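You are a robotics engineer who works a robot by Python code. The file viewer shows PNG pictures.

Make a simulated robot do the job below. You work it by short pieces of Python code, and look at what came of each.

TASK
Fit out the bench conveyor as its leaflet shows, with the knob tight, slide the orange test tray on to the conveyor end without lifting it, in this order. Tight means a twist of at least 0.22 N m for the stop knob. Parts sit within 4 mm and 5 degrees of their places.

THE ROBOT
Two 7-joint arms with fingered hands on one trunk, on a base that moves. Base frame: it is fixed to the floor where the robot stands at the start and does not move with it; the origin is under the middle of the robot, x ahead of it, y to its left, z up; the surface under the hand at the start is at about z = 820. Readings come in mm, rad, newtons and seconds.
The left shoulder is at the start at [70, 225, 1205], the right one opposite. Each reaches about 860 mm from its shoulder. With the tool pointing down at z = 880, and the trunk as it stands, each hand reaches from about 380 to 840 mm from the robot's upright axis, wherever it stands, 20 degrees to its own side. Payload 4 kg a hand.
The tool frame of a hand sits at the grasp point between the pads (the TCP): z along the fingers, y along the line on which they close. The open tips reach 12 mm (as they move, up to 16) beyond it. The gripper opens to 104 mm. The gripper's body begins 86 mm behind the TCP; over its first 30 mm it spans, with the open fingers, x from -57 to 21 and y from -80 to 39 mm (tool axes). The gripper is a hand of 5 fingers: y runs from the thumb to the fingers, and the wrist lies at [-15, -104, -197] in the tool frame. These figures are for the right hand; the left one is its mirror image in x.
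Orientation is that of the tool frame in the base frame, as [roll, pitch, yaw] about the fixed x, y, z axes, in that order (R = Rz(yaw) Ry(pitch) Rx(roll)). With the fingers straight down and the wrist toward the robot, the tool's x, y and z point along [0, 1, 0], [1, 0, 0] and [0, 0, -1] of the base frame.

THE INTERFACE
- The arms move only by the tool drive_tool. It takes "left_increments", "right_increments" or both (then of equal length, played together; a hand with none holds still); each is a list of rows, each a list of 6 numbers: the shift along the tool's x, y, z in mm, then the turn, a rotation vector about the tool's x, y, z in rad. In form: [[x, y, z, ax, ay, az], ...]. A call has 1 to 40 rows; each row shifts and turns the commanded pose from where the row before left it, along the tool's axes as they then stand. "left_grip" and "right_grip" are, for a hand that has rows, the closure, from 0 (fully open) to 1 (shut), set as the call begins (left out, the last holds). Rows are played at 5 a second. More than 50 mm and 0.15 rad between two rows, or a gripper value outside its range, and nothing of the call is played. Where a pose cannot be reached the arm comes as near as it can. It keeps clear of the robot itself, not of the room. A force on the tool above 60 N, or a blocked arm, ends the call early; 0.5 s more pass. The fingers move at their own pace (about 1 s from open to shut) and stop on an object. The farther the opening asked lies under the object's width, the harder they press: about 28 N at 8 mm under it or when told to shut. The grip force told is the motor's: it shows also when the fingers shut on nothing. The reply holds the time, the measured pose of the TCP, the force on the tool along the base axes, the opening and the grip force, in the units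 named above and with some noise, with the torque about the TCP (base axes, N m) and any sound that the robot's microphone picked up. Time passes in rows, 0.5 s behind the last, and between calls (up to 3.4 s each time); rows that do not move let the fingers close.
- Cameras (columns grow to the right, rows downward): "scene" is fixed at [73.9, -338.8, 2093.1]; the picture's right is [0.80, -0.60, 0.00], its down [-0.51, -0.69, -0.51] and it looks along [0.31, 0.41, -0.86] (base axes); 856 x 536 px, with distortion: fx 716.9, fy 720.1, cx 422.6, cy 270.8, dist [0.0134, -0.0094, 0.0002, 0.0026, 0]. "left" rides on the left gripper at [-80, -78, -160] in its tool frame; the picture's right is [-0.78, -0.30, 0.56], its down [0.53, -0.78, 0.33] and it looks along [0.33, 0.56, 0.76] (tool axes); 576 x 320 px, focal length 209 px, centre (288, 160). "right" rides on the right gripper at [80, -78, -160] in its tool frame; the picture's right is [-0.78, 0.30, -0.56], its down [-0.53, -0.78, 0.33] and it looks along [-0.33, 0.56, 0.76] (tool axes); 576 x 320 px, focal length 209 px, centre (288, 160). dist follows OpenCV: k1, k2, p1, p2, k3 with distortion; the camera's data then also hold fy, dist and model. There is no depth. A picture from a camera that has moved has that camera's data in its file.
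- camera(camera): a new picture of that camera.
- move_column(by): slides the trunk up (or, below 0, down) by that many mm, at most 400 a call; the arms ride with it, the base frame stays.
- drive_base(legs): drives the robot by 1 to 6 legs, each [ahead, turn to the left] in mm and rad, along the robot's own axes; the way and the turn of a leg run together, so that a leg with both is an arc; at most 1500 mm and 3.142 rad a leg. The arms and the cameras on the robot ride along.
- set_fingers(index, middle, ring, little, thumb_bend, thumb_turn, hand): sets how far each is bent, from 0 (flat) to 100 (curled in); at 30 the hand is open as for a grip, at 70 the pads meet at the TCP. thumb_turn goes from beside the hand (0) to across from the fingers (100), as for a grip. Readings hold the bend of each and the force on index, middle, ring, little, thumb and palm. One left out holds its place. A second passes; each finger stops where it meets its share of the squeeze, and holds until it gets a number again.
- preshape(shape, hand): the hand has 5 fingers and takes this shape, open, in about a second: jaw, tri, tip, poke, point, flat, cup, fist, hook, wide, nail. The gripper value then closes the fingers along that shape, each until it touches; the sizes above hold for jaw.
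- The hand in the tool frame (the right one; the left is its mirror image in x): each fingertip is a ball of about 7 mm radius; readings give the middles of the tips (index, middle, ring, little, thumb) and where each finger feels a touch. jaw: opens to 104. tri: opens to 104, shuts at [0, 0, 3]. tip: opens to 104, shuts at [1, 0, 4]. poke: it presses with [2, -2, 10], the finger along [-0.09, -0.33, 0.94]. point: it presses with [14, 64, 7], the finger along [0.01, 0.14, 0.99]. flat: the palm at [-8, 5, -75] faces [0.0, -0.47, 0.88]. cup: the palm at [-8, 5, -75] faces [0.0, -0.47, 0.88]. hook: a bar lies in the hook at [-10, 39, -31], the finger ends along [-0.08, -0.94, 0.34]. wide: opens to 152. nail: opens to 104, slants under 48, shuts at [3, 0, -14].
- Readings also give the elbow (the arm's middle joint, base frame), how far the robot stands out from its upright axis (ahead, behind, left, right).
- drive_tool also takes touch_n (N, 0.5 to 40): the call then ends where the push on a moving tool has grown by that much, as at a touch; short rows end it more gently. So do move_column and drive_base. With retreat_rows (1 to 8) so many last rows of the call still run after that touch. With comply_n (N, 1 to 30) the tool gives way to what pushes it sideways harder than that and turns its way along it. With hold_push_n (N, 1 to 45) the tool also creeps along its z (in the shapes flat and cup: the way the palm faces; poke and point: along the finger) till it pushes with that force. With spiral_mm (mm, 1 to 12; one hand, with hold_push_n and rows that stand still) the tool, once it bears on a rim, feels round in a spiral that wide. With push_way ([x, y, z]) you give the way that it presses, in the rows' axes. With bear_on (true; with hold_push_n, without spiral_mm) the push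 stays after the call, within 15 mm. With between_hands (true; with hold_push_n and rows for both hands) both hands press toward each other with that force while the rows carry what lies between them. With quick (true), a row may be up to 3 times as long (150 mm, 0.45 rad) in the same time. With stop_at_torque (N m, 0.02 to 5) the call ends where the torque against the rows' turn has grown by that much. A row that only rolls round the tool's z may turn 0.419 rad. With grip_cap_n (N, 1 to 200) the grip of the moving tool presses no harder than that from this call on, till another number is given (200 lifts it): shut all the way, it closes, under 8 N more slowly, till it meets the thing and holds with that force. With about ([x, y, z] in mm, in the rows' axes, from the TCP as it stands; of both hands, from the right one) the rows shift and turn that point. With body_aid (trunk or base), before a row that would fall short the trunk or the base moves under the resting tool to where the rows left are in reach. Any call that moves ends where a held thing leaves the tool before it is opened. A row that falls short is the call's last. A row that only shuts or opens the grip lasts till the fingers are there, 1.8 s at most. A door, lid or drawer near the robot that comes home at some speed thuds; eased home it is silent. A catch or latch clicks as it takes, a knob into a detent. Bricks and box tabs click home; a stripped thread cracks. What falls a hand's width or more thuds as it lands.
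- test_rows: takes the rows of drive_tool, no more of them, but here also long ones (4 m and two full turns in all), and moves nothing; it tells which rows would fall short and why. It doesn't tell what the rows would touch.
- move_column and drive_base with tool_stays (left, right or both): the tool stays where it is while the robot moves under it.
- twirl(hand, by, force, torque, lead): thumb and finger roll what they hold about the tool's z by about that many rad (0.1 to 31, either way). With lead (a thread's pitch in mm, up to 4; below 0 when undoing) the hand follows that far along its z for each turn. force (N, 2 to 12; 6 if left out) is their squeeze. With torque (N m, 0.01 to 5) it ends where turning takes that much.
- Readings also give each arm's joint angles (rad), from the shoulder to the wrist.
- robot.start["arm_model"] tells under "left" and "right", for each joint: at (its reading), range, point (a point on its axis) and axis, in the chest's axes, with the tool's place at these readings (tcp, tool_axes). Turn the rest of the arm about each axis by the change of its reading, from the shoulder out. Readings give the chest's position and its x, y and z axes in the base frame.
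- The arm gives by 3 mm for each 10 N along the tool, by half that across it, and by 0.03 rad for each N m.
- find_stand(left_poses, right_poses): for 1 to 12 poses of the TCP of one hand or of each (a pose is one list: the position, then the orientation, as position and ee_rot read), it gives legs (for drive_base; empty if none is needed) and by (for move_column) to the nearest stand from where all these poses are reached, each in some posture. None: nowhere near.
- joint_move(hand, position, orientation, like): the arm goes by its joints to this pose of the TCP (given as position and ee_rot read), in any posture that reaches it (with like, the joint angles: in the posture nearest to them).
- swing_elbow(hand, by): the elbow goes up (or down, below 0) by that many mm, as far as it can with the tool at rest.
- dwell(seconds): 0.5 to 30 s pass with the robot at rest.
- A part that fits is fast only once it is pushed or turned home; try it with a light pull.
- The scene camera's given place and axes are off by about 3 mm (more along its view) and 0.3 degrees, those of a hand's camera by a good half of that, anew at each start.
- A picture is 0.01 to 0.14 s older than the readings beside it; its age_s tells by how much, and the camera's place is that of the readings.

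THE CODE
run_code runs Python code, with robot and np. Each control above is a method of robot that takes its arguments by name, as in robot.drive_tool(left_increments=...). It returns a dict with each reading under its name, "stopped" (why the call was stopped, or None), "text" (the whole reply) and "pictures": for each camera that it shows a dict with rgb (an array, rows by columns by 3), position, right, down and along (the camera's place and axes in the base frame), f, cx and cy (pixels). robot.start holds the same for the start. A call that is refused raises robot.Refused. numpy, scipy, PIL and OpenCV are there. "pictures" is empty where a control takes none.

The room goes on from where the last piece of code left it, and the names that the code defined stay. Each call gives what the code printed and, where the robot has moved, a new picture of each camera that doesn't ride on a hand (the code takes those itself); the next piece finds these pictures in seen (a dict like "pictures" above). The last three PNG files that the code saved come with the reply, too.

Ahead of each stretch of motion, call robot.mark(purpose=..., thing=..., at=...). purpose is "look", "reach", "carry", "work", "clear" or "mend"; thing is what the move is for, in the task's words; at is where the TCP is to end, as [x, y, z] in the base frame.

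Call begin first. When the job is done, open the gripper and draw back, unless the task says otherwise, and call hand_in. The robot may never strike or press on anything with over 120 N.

Request:
begin()

```text
The code runs in /workdir/runs/start0.
time: 0.0
left_position: [368.2, 408.4, 1168.5]
left_ee_rot: [-3.141, -0.001, 1.569]
left_force: [-0.3, -1.3, -0.5]
left_moment: [0.03, 0.01, 0.03]
left_width: 103.5
left_grasp_force: 0.0
left_shape: jaw
left_bend: [30.0, 30.0, 30.0, 30.0, 30.0, 97.0]
left_finger forces: [0.1, 0.0, 0.0, 0.0, 0.1, 0.1]
left_fingertips: [[-6.0, 57.6, 3.3], [10.9, 59.2, 3.6], [28.2, 59.5, 0.2], [43.0, 57.2, -19.0], [0.1, -59.7, 2.0]]
left_joint angles: [0.002, 1.353, 0.796, 2.218, 1.515, -1.787, 0.496]
left_elbow: [82.5, 548.3, 1147.3]
right_position: [505.6, 53.0, 1096.0]
right_ee_rot: [-3.14, -0.001, 1.571]
right_force: [0.6, -0.5, 0.8]
right_moment: [-0.01, 0.02, 0.02]
right_width: 103.4
right_grasp_force: 0.1
right_shape: jaw
right_bend: [30.0, 30.0, 30.0, 30.0, 30.0, 97.0]
right_finger forces: [0.0, 0.0, 0.1, 0.0, 0.0, 0.0]
right_fingertips: [[6.0, 58.0, 3.0], [-10.5, 58.1, 3.5], [-28.6, 59.0, -0.1], [-42.9, 55.9, -18.8], [0.6, -59.5, 3.1]]
right_joint angles: [1.585, 0.173, -1.314, 1.789, -2.166, 1.803, -1.679]
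right_elbow: [395.9, -262.0, 1212.2]
trunk travel left (down, up): [-700.0, 240.0]
robot x, y, heading: [0.4, -0.5, -0.001]
stands out: [582.0, 270.0, 621.0, 322.0]
chest position: [0.0, 0.9, 1204.6]
chest axes: [[1.0, 0.0, -0.0002], [0.0, 1.0, -0.0002], [0.0002, 0.0002, 1.0]]
at 0 s; pictures: scene
```

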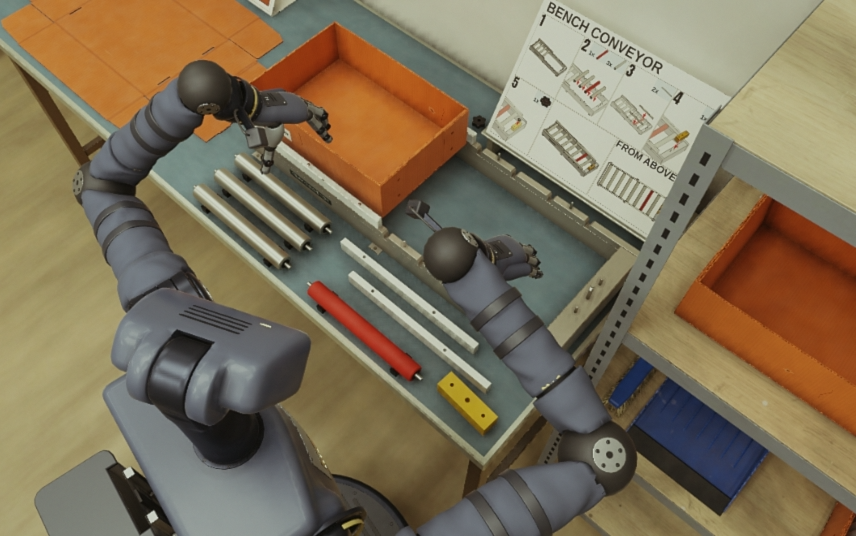

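```python
from PIL import Image
import cv2, os
print(robot.start.keys())
print(robot.start['text'])
print(robot.start['arm_model'])
P={}
for c in ['scene','left','right']:
    r=robot.camera(camera=c); P[c]=r['pictures'][c]
    print(c,{k:v for k,v in P[c].items() if k!='rgb'})
Image.fromarray(P['scene']['rgb'][0:260,470:740]).resize((1350,1300),Image.LANCZOS).save('a.png')
Image.fromarray(P['left']['rgb']).resize((1152,640),Image.LANCZOS).save('b.png')
Image.fromarray(P['right']['rgb']).resize((1152,640),Image.LANCZOS).save('c.png')
```

```text
dict_keys(['stopped', 'text', 'time', 'left_position', 'left_ee_rot', 'left_force', 'left_moment', 'left_width', 'left_grasp_force', 'left_shape', 'left_bend', 'left_finger forces', 'left_fingertips', 'left_joint angles', 'left_elbow', 'right_position', 'right_ee_rot', 'right_force', 'right_moment', 'right_width', 'right_grasp_force', 'right_shape', 'right_bend', 'right_finger forces', 'right_fingertips', 'right_joint angles', 'right_elbow', 'trunk travel left (down, up)', 'robot x, y, heading', 'stands out', 'chest position', 'chest axes', 'pictures', 'arm_model'])
time: 0.0
left_position: [368.2, 408.4, 1168.5]
left_ee_rot: [-3.141, -0.001, 1.569]
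left_force: [-0.3, -1.3, -0.5]
left_moment: [0.03, 0.01, 0.03]
left_width: 103.5
left_grasp_force: 0.0
left_shape: jaw
left_bend: [30.0, 30.0, 30.0, 30.0, 30.0, 97.0]
left_finger forces: [0.1, 0.0, 0.0, 0.0, 0.1, 0.1]
left_fingertips: [[-6.0, 57.6, 3.3], [10.9, 59.2, 3.6], [28.2, 59.5, 0.2], [43.0, 57.2, -19.0], [0.1, -59.7, 2.0]]
left_joint angles: [0.002, 1.353, 0.796, 2.218, 1.515, -1.787, 0.496]
left_elbow: [82.5, 548.3, 1147.3]
right_position: [505.6, 53.0, 1096.0]
right_ee_rot: [-3.14, -0.001, 1.571]
right_force: [0.6, -0.5, 0.8]
right_moment: [-0.01, 0.02, 0.02]
right_width: 103.4
right_grasp_force: 0.1
right_shape: jaw
right_bend: [30.0, 30.0, 30.0, 30.0, 30.0, 97.0]
right_finger forces: [0.0, 0.0, 0.1, 0.0, 0.0, 0.0]
right_fingertips: [[6.0, 58.0, 3.0], [-10.5, 58.1, 3.5], [-28.6, 59.0, -0.1], [-42.9, 55.9, -18.8], [0.6, -59.5, 3.1]]
right_joint angles: [1.585, 0.173, -1.314, 1.789, -2.166, 1.803, -1.679]
right_elbow: [395.9, -262.0, 1212.2]
trunk travel left (down, up): [-700.0, 240.0]
robot x, y, heading: [0.4, -0.5, -0.001]
stands out: [582.0, 270.0, 621.0, 322.0]
chest position: [0.0, 0.9, 1204.6]
chest axes: [[1.0, 0.0, -0.0002], [0.0, 1.0, -0.0002], [0.0002, 0.0002, 1.0]]
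{'left': {'at': [0.00209, 1.35176, 0.79622, 2.21884, 1.51512, -1.78739, 0.49602], 'range': [[-1.15192, 2.96706], [-0.40143, 2.56563], [-2.56563, 2.56563], [0.03491, 2.51327], [-2.86234, 2.86234], [-2.00713, 2.00713], [-3.00197, 3.00197]], 'point': [[69.8, 154.8, 0.1], [69.8, 224.8, 0.1], [69.9, 321.4, -21.4], [83.9, 550.0, -57.5], [147.5, 521.3, 15.8], [264.7, 423.1, 160.9], [297.8, 423.1, 117.0]], 'axis': [[0.0, -1.0, -0.0002], [1.0, 0.0, 0.0023], [-0.0005, -0.9762, 0.217], [0.7163, -0.1518, -0.681], [-0.556, 0.4655, -0.6886], [-0.3811, -0.879, -0.2866], [-0.602, 0.0006, 0.7985]], 'slides': [False, False, False, False, False, False, False], 'tcp': [369.2, 408.0, -36.3], 'tool_axes': [[0.0011, 1.0, 0.0001], [1.0, -0.0011, 0.0002], [0.0002, 0.0001, -1.0]]}, 'right': {'at': [1.58476, 0.17314, -1.31388, 1.78896, -2.16526, 1.8031, -1.67988], 'range': [[-1.15192, 2.96706], [-0.40143, 2.56563], [-2.56563, 2.56563], [0.03491, 2.51327], [-2.86234, 2.86234], [-2.00713, 2.00713], [-3.00197, 3.00197]], 'point': [[69.8, -155.2, 0.0], [69.8, -225.2, 0.0], [167.3, -242.3, 1.4], [398.1, -263.0, 9.7], [412.7, -166.3, 35.7], [401.3, 37.6, 87.9], [434.4, 37.6, 43.9]], 'axis': [[0.0, -1.0, -0.0002], [0.014, 0.0002, -0.9999], [0.985, -0.1722, 0.0138], [-0.0573, -0.2505, 0.9664], [-0.054, 0.9674, 0.2476], [-0.7938, 0.1088, -0.5984], [0.602, 0.0, -0.7985]], 'slides': [False, False, False, False, False, False, False], 'tcp': [505.8, 52.6, -109.4], 'tool_axes': [[0.0, 1.0, 0.0], [1.0, 0.0, 0.0002], [0.0002, 0.0, -1.0]]}}
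scene {'position': array([  73.9, -338.8, 2093.1]), 'right': array([ 0.8028, -0.5962,  0.    ]), 'down': array([-0.5115, -0.6888, -0.5137]), 'along': array([ 0.3063,  0.4124, -0.858 ]), 'f': 716.9, 'cx': 422.6, 'cy': 270.8, 'fy': 720.1, 'dist': array([ 0.0134, -0.0094,  0.0002,  0.0026,  0.    ]), 'model': 'radial', 'age_s': 0.046}
left {'position': array([ 291.4,  328.1, 1327.5]), 'right': array([-0.2978, -0.776 , -0.5562]), 'down': array([-0.7771,  0.5354, -0.331 ]), 'along': array([ 0.5546,  0.3336, -0.7623]), 'f': 208.6, 'cx': 288.0, 'cy': 160.0, 'age_s': 0.046}
right {'position': array([ 428.4,  134. , 1256.3]), 'right': array([ 0.2967, -0.7759,  0.5566]), 'down': array([-0.7772, -0.5349, -0.3314]), 'along': array([ 0.555 , -0.3343, -0.7618]), 'f': 208.6, 'cx': 288.0, 'cy': 160.0, 'age_s': 0.016}
at 0 s; pictures: a.png, b.png, c.png
```

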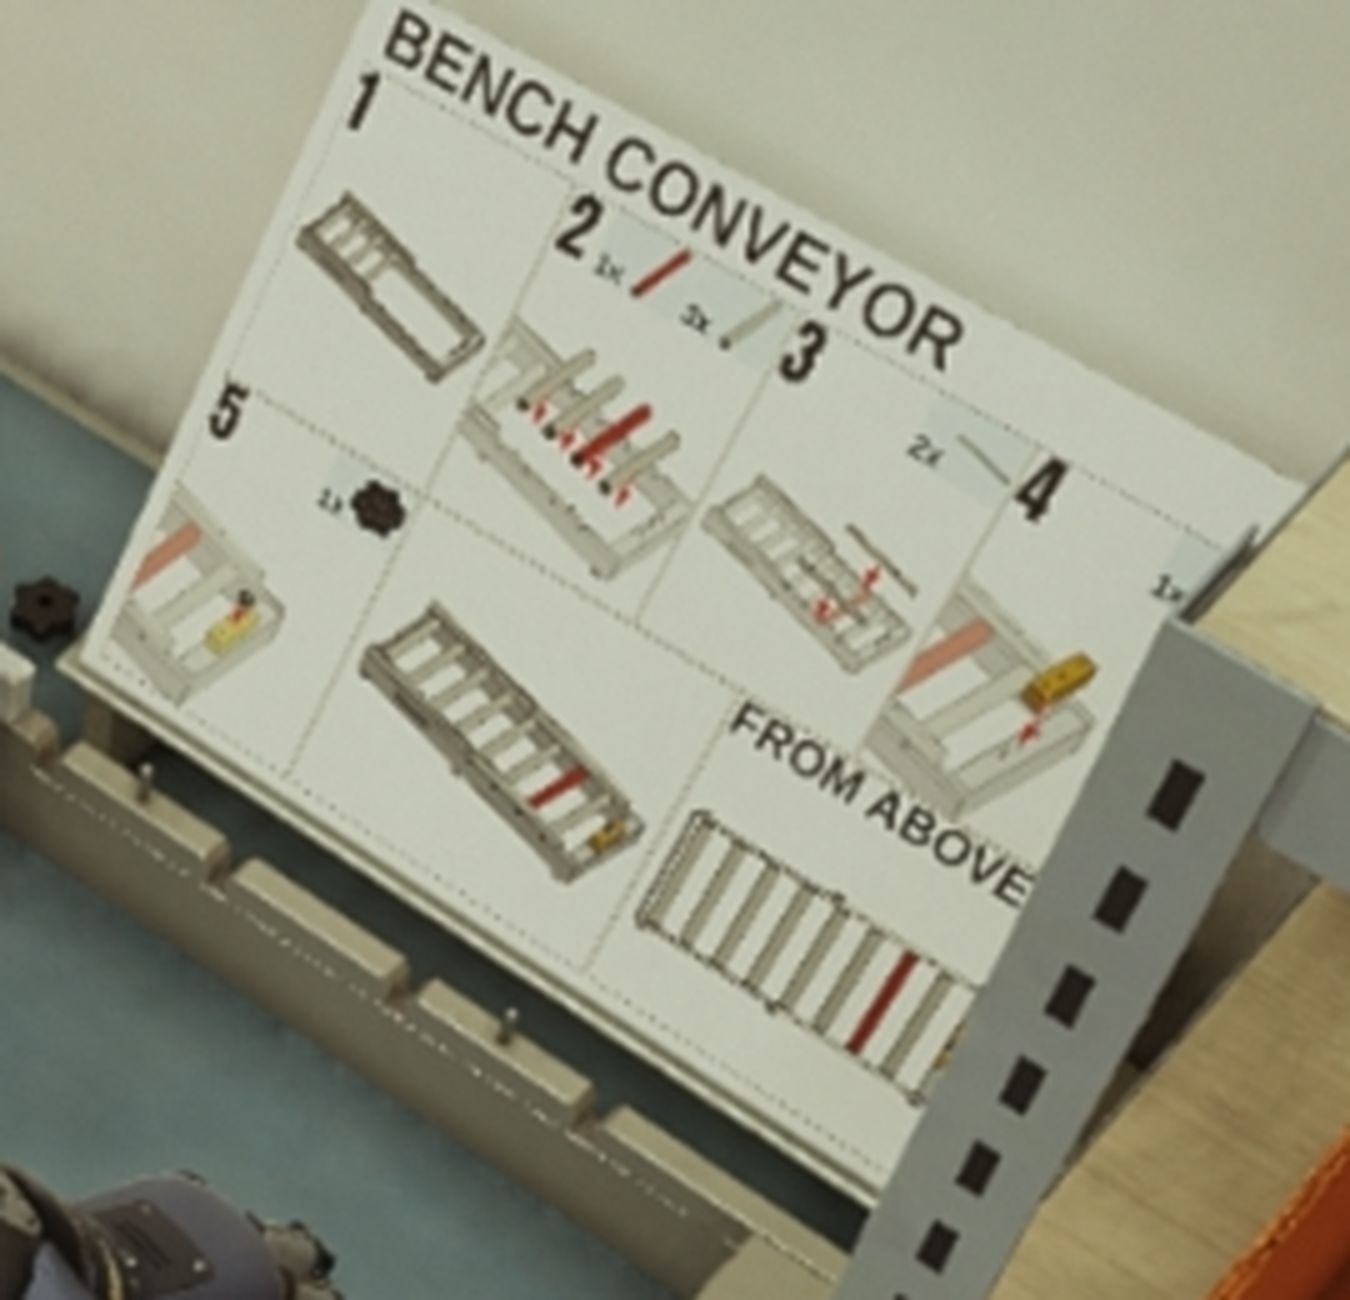

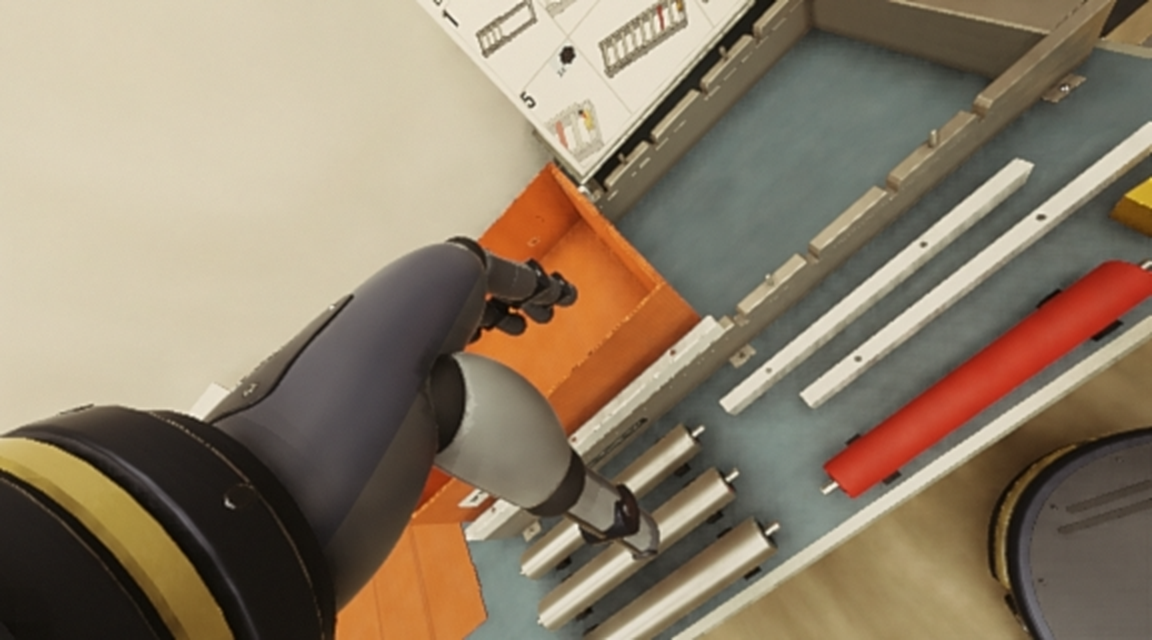

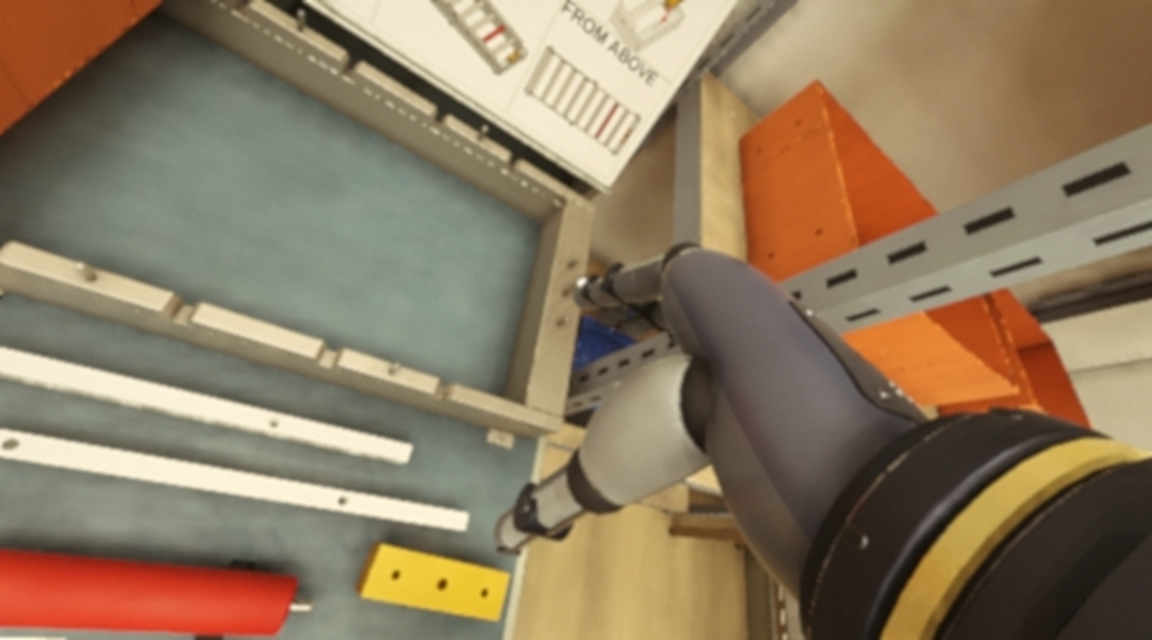

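```python
from scipy.spatial.transform import Rotation as Rot
def avg(c,n=8):
    ps=[robot.camera(camera=c)['pictures'][c] for _ in range(n)]
    p=dict(ps[-1]); p['rgb']=np.mean([q['rgb'].astype(float) for q in ps],0).round().astype(np.uint8)
    for k in ['position','right','down','along']:
        p[k]=np.mean([q[k] for q in ps],0)
    return p
def camK(p):
    K=np.array([[p['f'],0,p['cx']],[0,p.get('fy',p['f']),p['cy']],[0,0,1.]])
    d=np.array(p.get('dist',np.zeros(5)),float)
    R=np.array([p['right'],p['down'],p['along']],float)
    U,_,V=np.linalg.svd(R); R=U@V
    return K,d,R,np.array(p['position'],float)
def ray(p,u,v):
    K,d,R,c=camK(p)
    x=cv2.undistortPoints(np.array([[[u,v]]],float),K,d)[0,0]
    w=R.T@np.array([x[0],x[1],1.]); return c,w/np.linalg.norm(w)
def onz(p,u,v,z):
    c,w=ray(p,u,v); return c+w*(z-c[2])/w[2]
def proj(p,X):
    K,d,R,c=camK(p)
    X=np.atleast_2d(np.array(X,float)); Xc=(X-c)@R.T
    return cv2.projectPoints(Xc,np.zeros(3),np.zeros(3),K,d)[0][:,0]
def tri(obs):
    A=np.zeros((3,3));b=np.zeros(3)
    for p,u,v in obs:
        c,w=ray(p,u,v); M=np.eye(3)-np.outer(w,w); A+=M;b+=M@c
    X=np.linalg.solve(A,b)
    return X,[np.round(proj(p,X)[0]-[u,v],1) for p,u,v in obs]
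def crop(p,u0,v0,u1,v1,s,name,grid=10,pts=None):
    rgb=p['rgb'] if isinstance(p,dict) else p
    im=cv2.resize(rgb[v0:v1,u0:u1],None,fx=s,fy=s,interpolation=cv2.INTER_CUBIC).copy()
    if grid:
        for u in range((u0//grid+1)*grid,u1,grid):
            x=int((u-u0+.5)*s); cv2.line(im,(x,0),(x,8),(255,0,255),1)
            if u%(2*grid)==0: cv2.putText(im,str(u),(x-14,22),0,.45,(255,0,255),1)
        for v in range((v0//grid+1)*grid,v1,grid):
            y=int((v-v0+.5)*s); cv2.line(im,(0,y),(8,y),(255,0,255),1)
            if v%(2*grid)==0: cv2.putText(im,str(v),(10,y+4),0,.45,(255,0,255),1)
    if pts is not None:
        for u,v in pts: cv2.drawMarker(im,(int((u-u0+.5)*s),int((v-v0+.5)*s)),(0,255,0),cv2.MARKER_CROSS,10,1)
    Image.fromarray(im).save(name)
def ortho(p,x0,x1,y0,y1,z,s,name,grid=20,pts=None):
    # image: up=+x, left=+y
    ys=np.arange(y1,y0,-1/s); xs=np.arange(x1,x0,-1/s)
    Y,X=np.meshgrid(ys,xs)
    uv=proj(p,np.stack([X.ravel(),Y.ravel(),np.full(X.size,z)],1)).reshape(X.shape+(2,)).astype(np.float32)
    im=cv2.remap(p['rgb'],uv[...,0],uv[...,1],cv2.INTER_CUBIC)
    if grid:
        for y in np.arange(np.ceil(y0/grid)*grid,y1,grid):
            u=int((y1-y)*s); cv2.line(im,(u,0),(u,10),(255,0,255),1); cv2.putText(im,str(int(y)),(u-12,24),0,.4,(255,0,255),1)
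        for x in np.arange(np.ceil(x0/grid)*grid,x1,grid):
            v=int((x1-x)*s); cv2.line(im,(0,v),(10,v),(255,0,255),1); cv2.putText(im,str(int(x)),(12,v+4),0,.4,(255,0,255),1)
    if pts is not None:
        for q in pts: cv2.drawMarker(im,(int((y1-q[1])*s),int((x1-q[0])*s)),(0,255,0),cv2.MARKER_CROSS,10,1)
    if name: Image.fromarray(im).save(name)
    return im
S0=avg('scene',12);L0=avg('left',8);R0=avg('right',8)
crop(S0,170,100,430,300,5,'a.png')
crop(S0,290,210,560,460,5,'b.png')
crop(S0,430,100,670,360,5,'c.png')
```

```text
at 0 s; pictures: a.png, b.png, c.png
```

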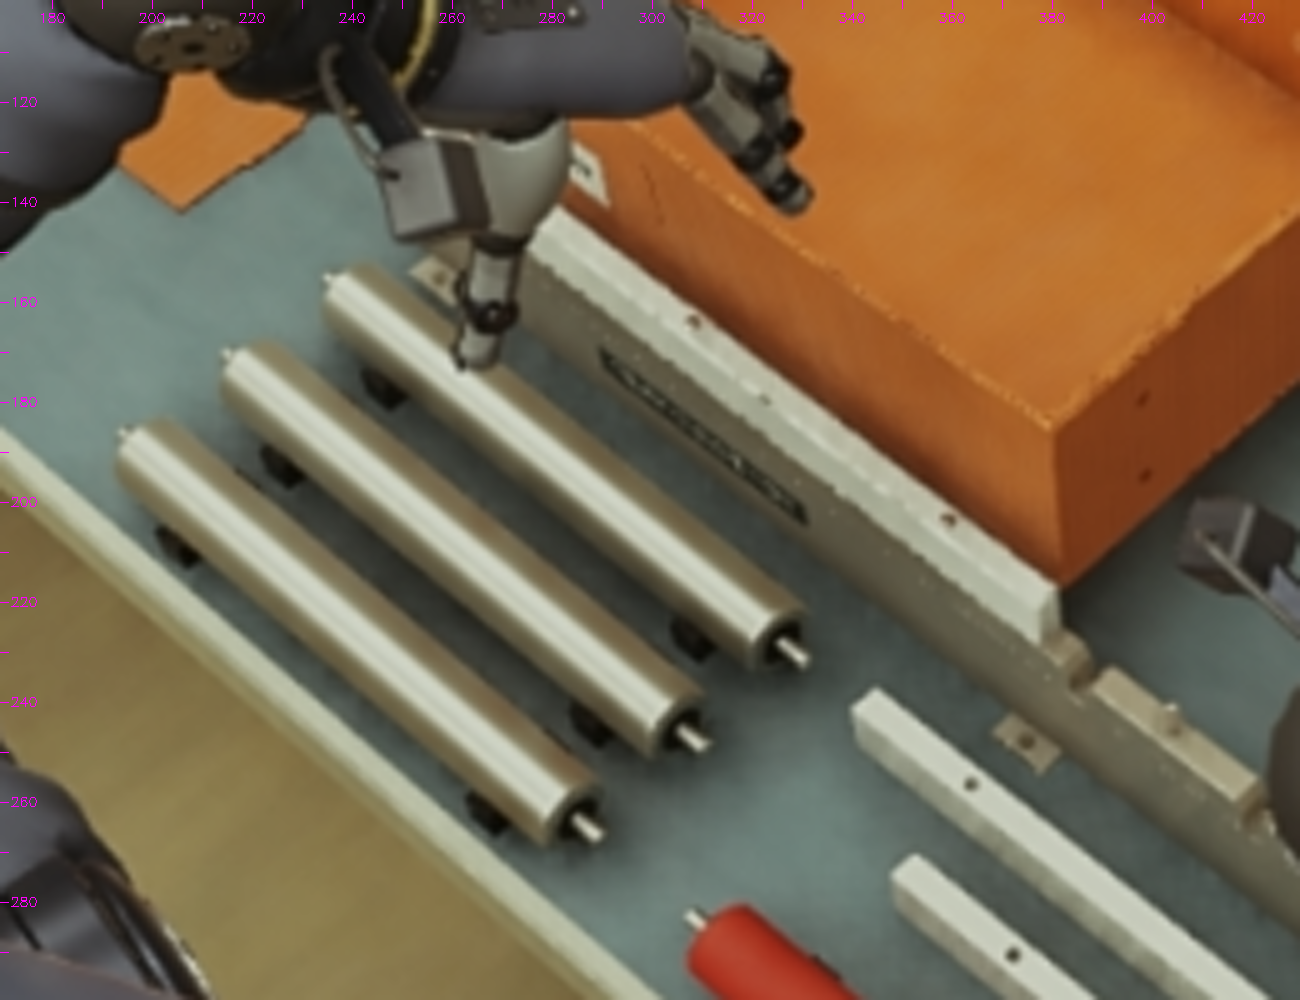

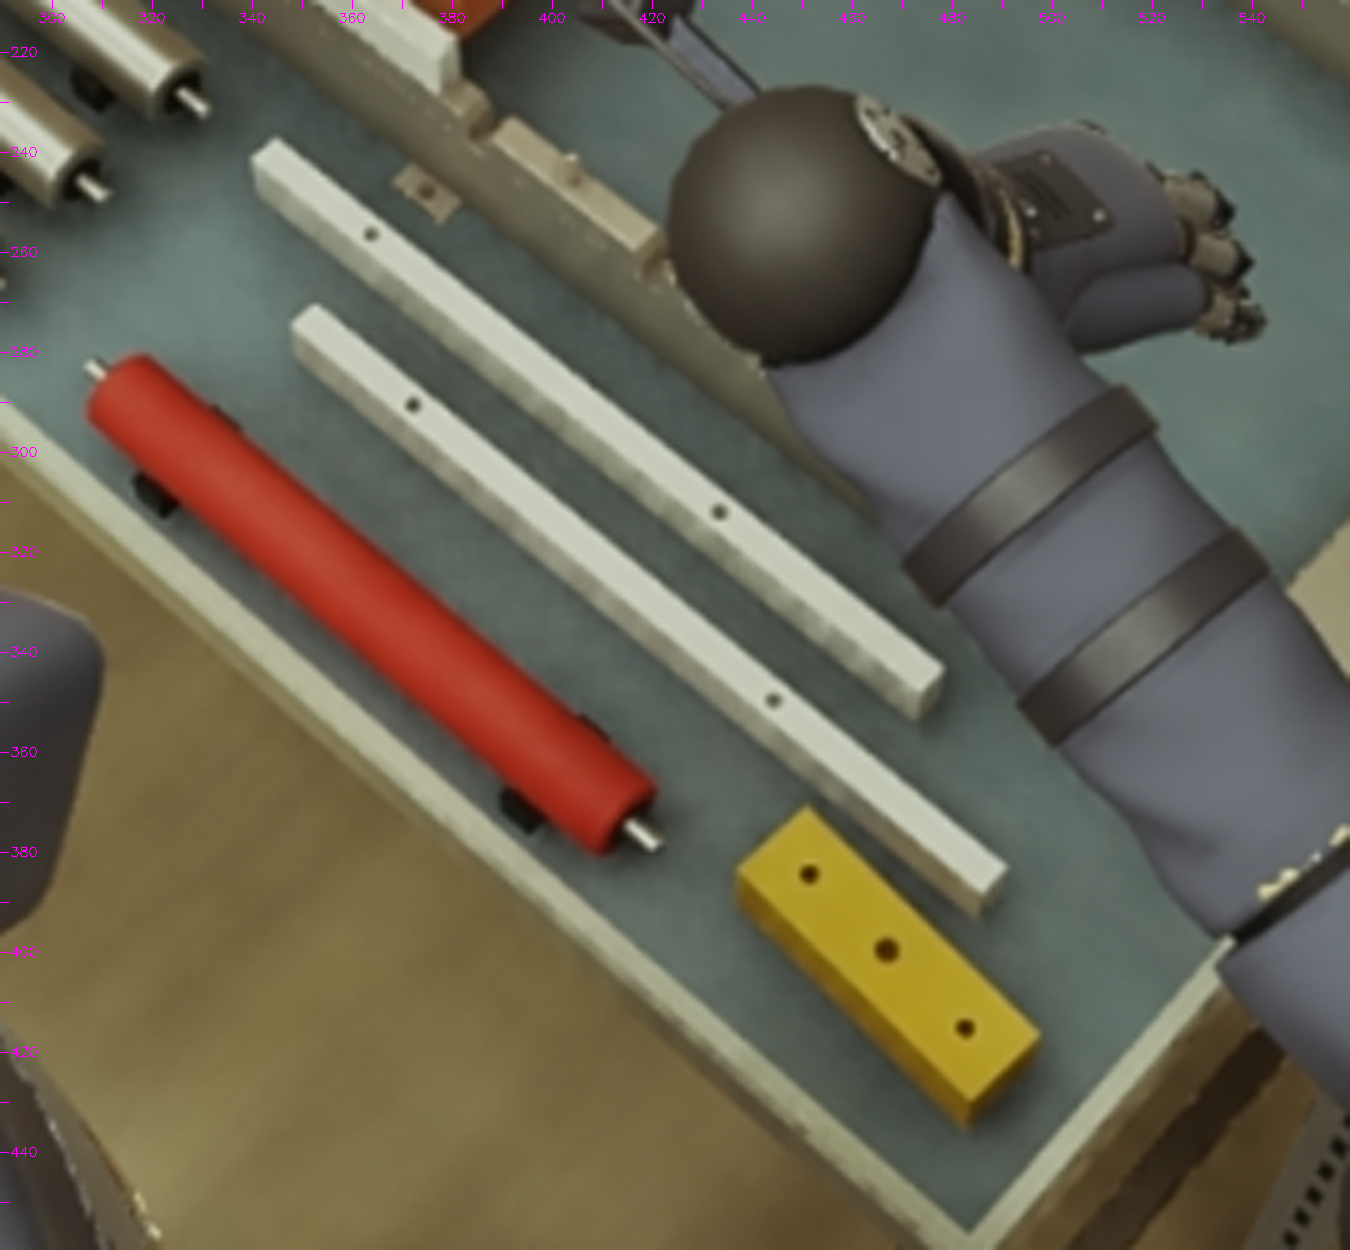

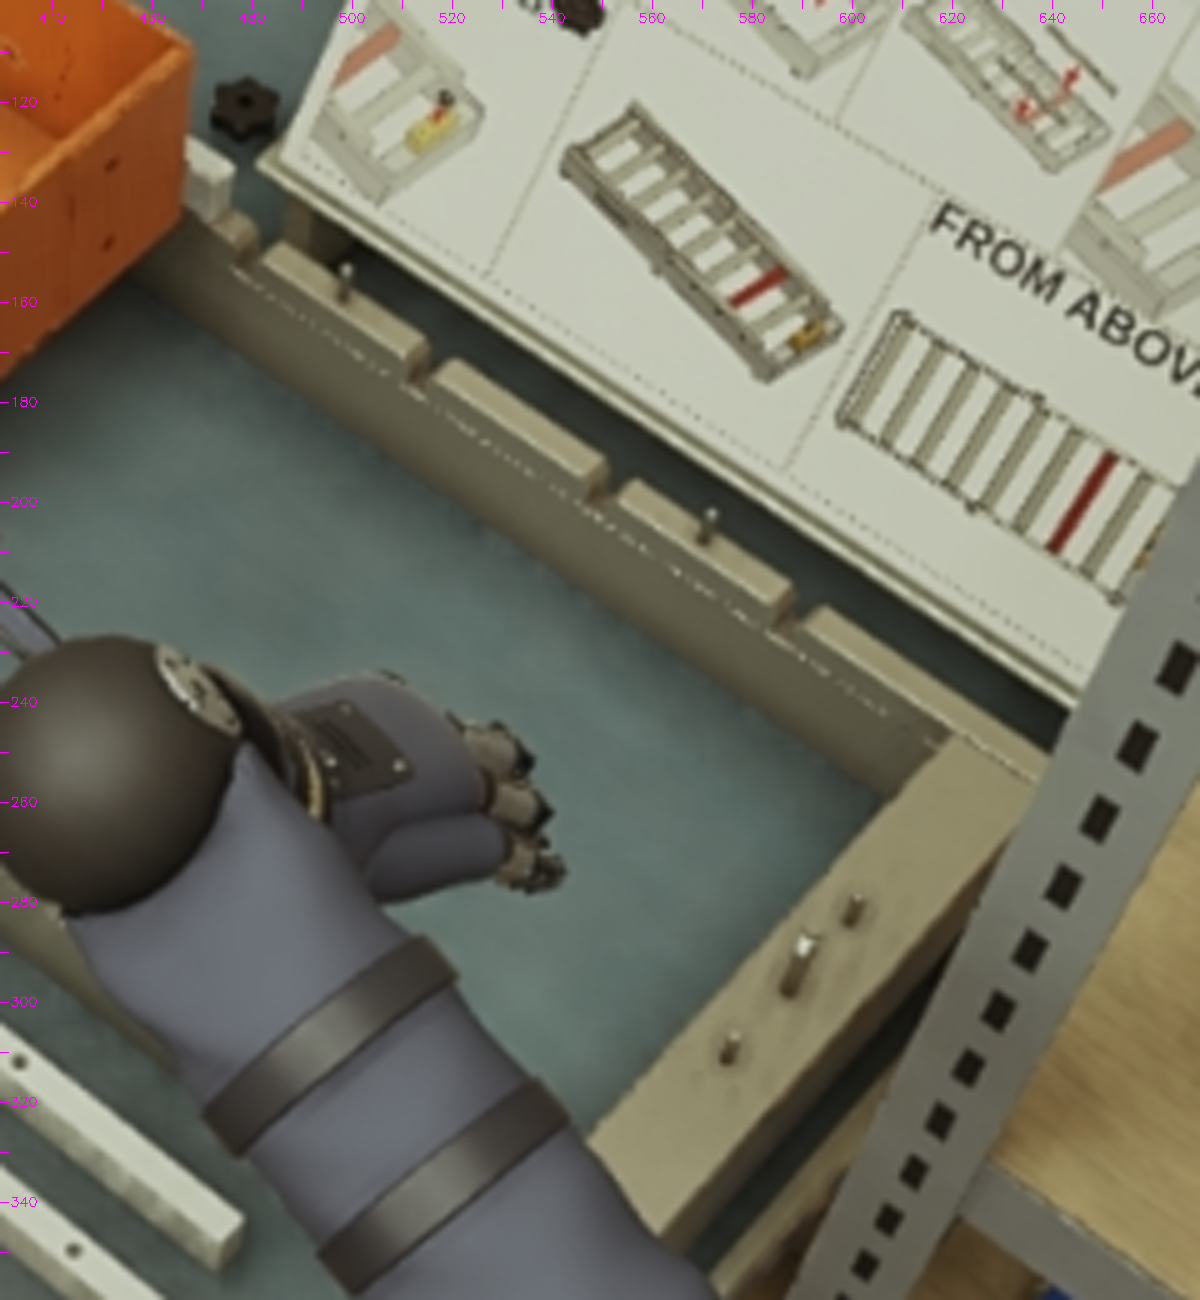

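```python
crop(L0,280,0,576,170,5,'a.png')
crop(L0,240,140,576,320,4,'b.png')
crop(R0,0,0,320,320,4,'c.png')
```

```text
at 0 s; pictures: a.png, b.png, c.png
```

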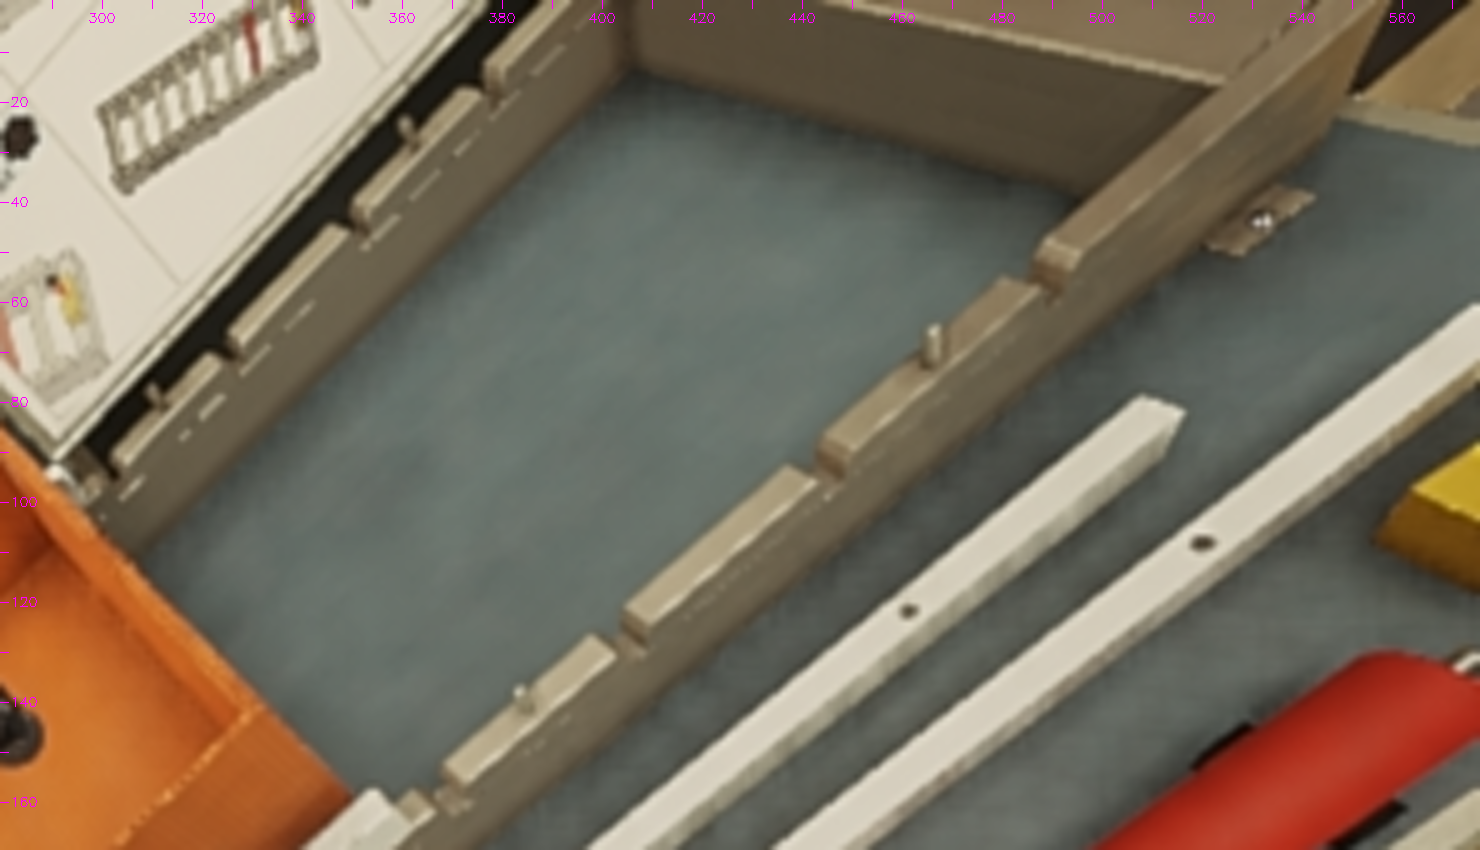

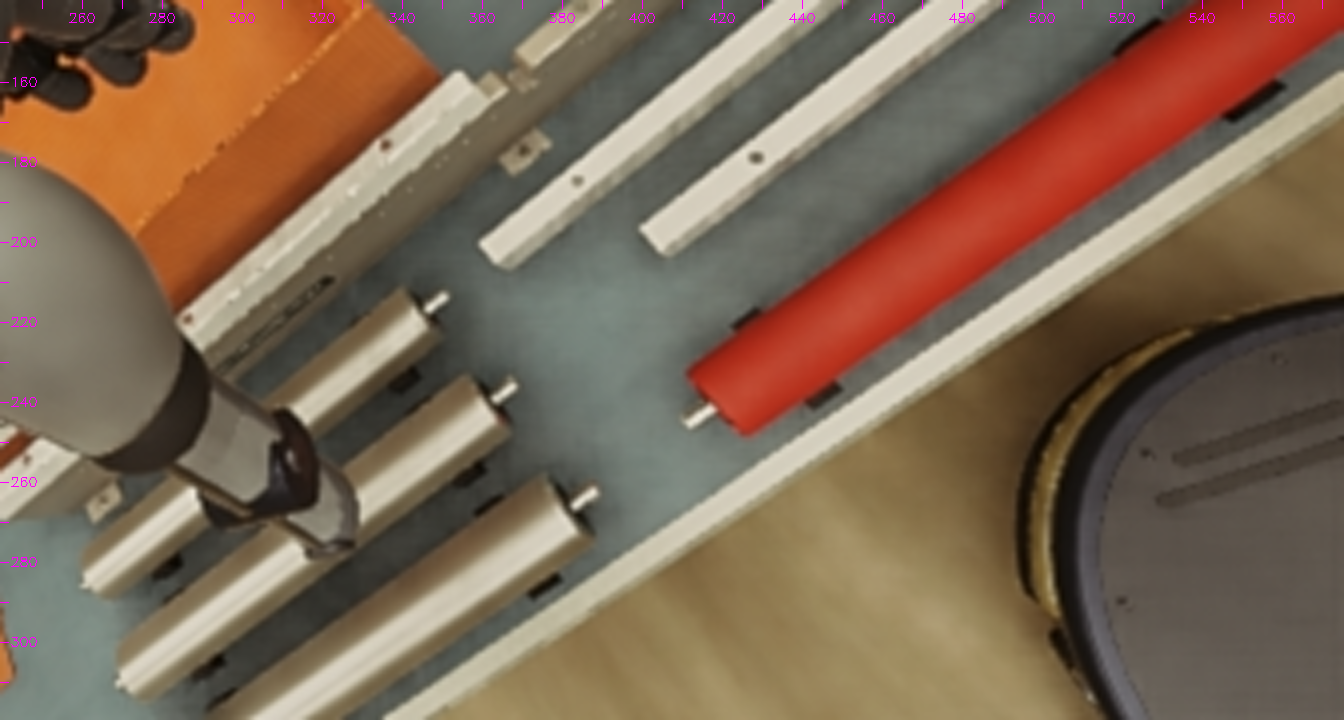

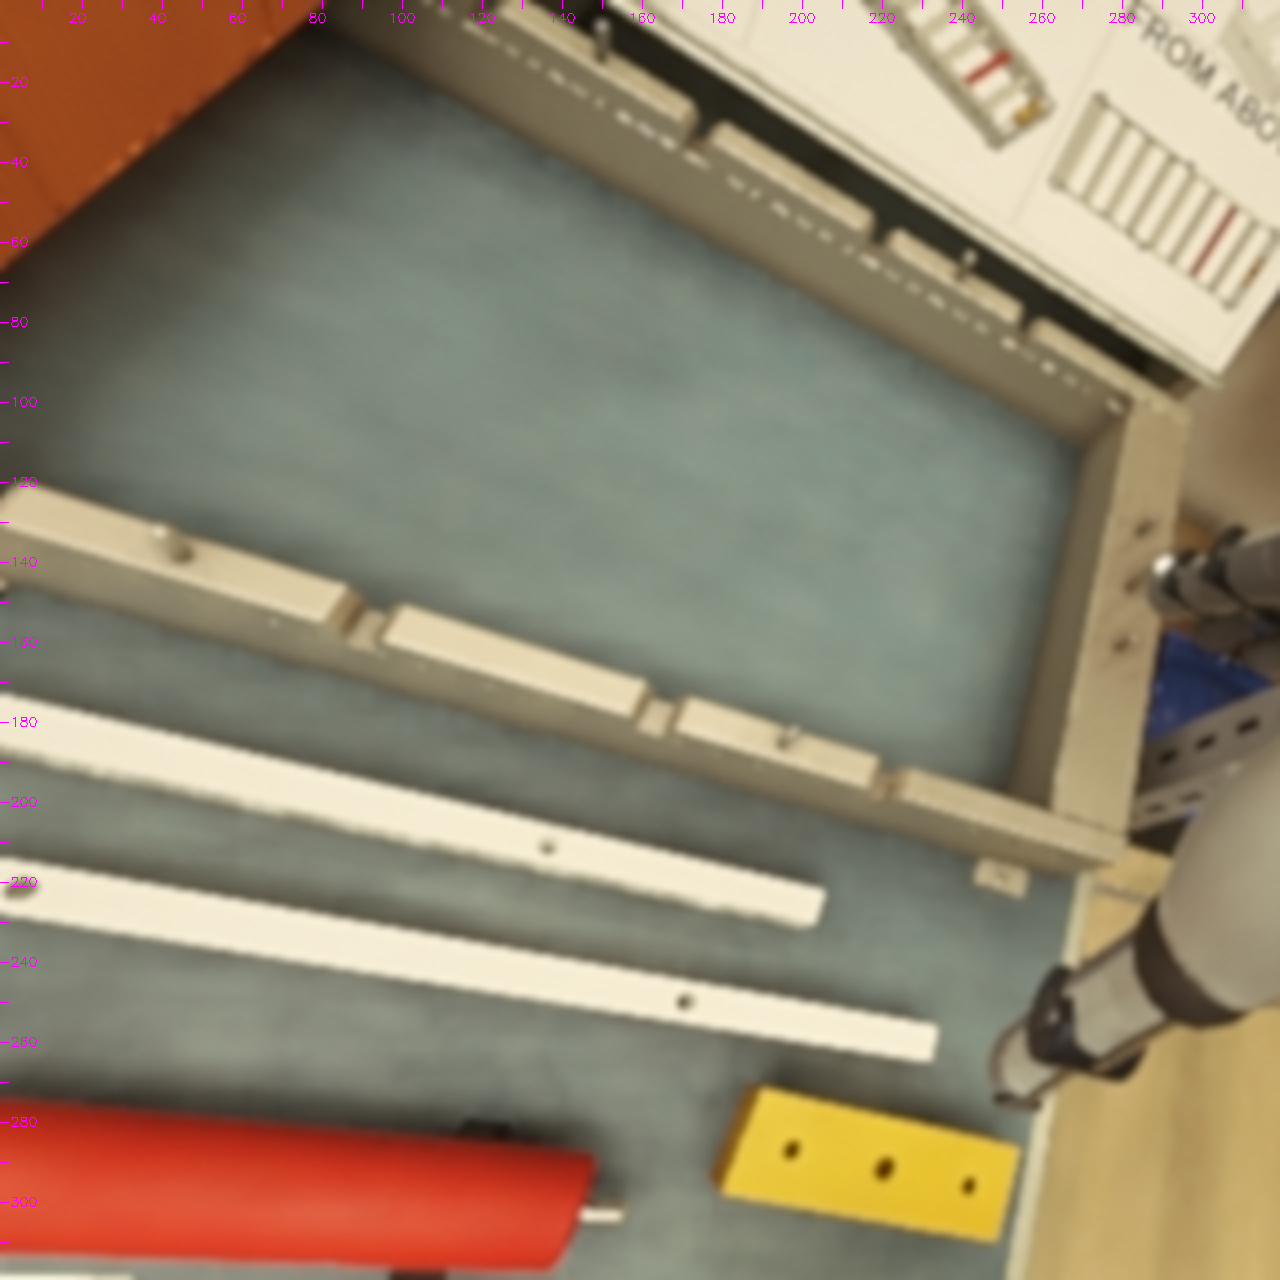

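```python
OB={
'A1':[(S0,363.9,256.3),(L0,383.75,184.75)],
'A2':[(S0,433.3,311.9),(L0,461.3,121.7),(R0,136.25,211.5)],
'B1':[(S0,372.1,290.5),(L0,428.5,178.75),(R0,4.5,221.75)],
'B2':[(S0,444.1,349.5),(L0,519.9,108.1),(R0,170.75,250)],
'Y1':[(S0,451.3,384.3),(R0,197.5,287)],
'Y2':[(S0,466.9,399.5),(R0,220.5,291.5)],
'Y3':[(S0,482.5,415.1),(R0,241.5,296)],
'np1':[(S0,403.5,241.1),(L0,383.5,137.5),(R0,39.5,132.5)],
'np2':[(L0,466.3,65.5),(R0,198.2,182.5)],
'fp1':[(S0,498.7,153.5),(L0,309.9,77.1),(R0,150.2,6.2)],
'fp2':[(S0,571.7,202.3),(L0,360.5,23.7),(R0,241.7,63.7)],
'foot':[(S0,374.9,247.7),(L0,370.5,177)],
'e1b':[(S0,599.9,283.5),(R0,285.2,131.8)],
'e2b':[(S0,575.1,311.1),(R0,279.6,161)],
'sb':[(S0,587.3,297.5),(R0,282.5,146)],
'st':[(S0,590.7,287.9),(R0,290.2,141)],
'r1e':[(S0,330.3,231.1),(L0,351,213.7)],
'r2e':[(S0,310.7,248.3),(L0,368,236)],
'r3e':[(S0,289.5,266.1),(L0,388.2,262.2)],
'r4s':[(S0,307.3,282.5),(L0,410.8,245)],
'r4e':[(S0,421,378.3),(R0,155,303.2)],
}
for k,o in OB.items():
    X,e=tri(o); print(k,X.round(1),e)
ortho(S0,220,900,-300,750,860,1.4,'a.png',grid=50)
```

```text
A1 [433.8 345.8 871.1] [array([-0.6,  0.5]), array([-0.5, -0.7])]
A2 [473.4 165.1 863.4] [array([-0.2,  0.6]), array([-1.1, -0.8]), array([-0.7,  0.8])]
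B1 [406.7 272.7 862.7] [array([1., 1.]), array([-1.1, -0.7]), array([-4.4,  1.4])]
B2 [443.5  91.3 861.1] [array([-0. ,  0.2]), array([-1.9, -0.5]), array([-0.2,  1.6])]
Y1 [412.5  28.4 861.5] [array([ 0.3, -0. ]), array([-0.3,  0.3])]
Y2 [417.5 -10.8 859.7] [array([ 0.1, -0. ]), array([-0.1,  0.1])]
Y3 [421.9 -50.  858.8] [array([ 0., -0.]), array([-0.,  0.])]
np1 [500.5 295.8 923.5] [array([0.6, 1.6]), array([-0.9, -0.7]), array([-3.7, -0.6])]
np2 [538.  114.2 919.6] [array([-1.3, -0.3]), array([-0.1,  1.3])]
fp1 [787.8 354.5 919.1] [array([-0.2,  3.1]), array([-1.3,  0.1]), array([ 0.3, -1.9])]
fp2 [825.6 172.3 917.6] [array([-1. ,  2.5]), array([-1.4,  0.4]), array([ 1.3, -0.9])]
foot [470.2 361.6 849.3] [array([-0.6,  0.6]), array([-0.5, -0.6])]
e1b [755.4   9.6 897.3] [array([-0.3,  0.7]), array([ 0.1, -0.6])]
e2b [676.7  -5.6 897.1] [array([-0.4,  0.7]), array([ 0.2, -0.6])]
sb [715.2   1.9 897.3] [array([-0.3,  0.6]), array([ 0.2, -0.5])]
st [714.5   2.5 930.5] [array([-0.7,  1.5]), array([ 0.4, -1.4])]
r1e [410.3 433.  878.3] [array([-0.7,  0.5]), array([-0.4, -0.8])]
r2e [357.2 422.9 876.7] [array([-0.5,  0.2]), array([-0.2, -0.6])]
r3e [302.8 412.9 875.6] [array([ 0.2, -0. ]), array([0. , 0.2])]
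r4s [313.7 364.1 867.8] [array([ 0.6, -0.2]), array([0.2, 0.7])]
r4e [377.3  72.8 853.9] [array([0.6, 0. ]), array([-0.9,  0.6])]
at 0 s; pictures: a.png
```

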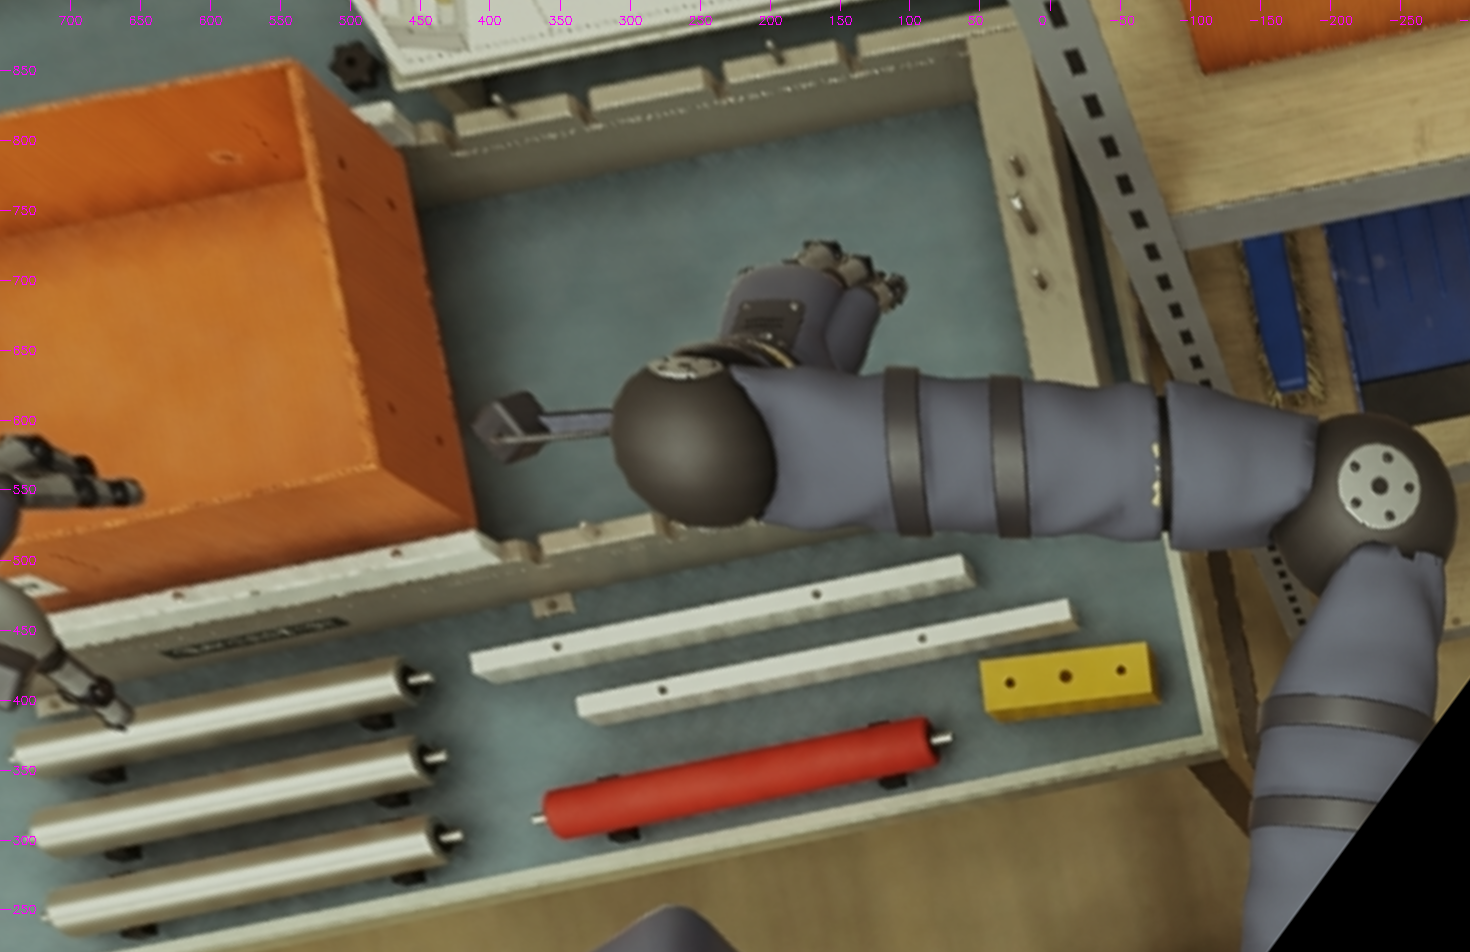

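```python
crop(S0,450,100,520,170,16,'a.png',grid=5)
# leaflet rectified
src=np.float32([[544,0],[729,95],[645,242],[486,131]])
def rect(p,src,W,H,name):
    M=cv2.getPerspectiveTransform(np.float32(src),np.float32([[0,0],[W,0],[W,H],[0,H]]))
    im=cv2.warpPerspective(p['rgb'],M,(W+150,H),flags=cv2.INTER_LANCZOS4)
    bl=cv2.GaussianBlur(im,(0,0),6); im=cv2.addWeighted(im,1.8,bl,-0.8,0)
    Image.fromarray(im).save(name)
rect(S0,[[545,-3],[731,97],[664,254],[486,131]],1400,1000,'b.png')
crop(S0,520,100,856,536,3,'c.png',grid=20)
```

```text
at 0 s; pictures: a.png, b.png, c.png
```

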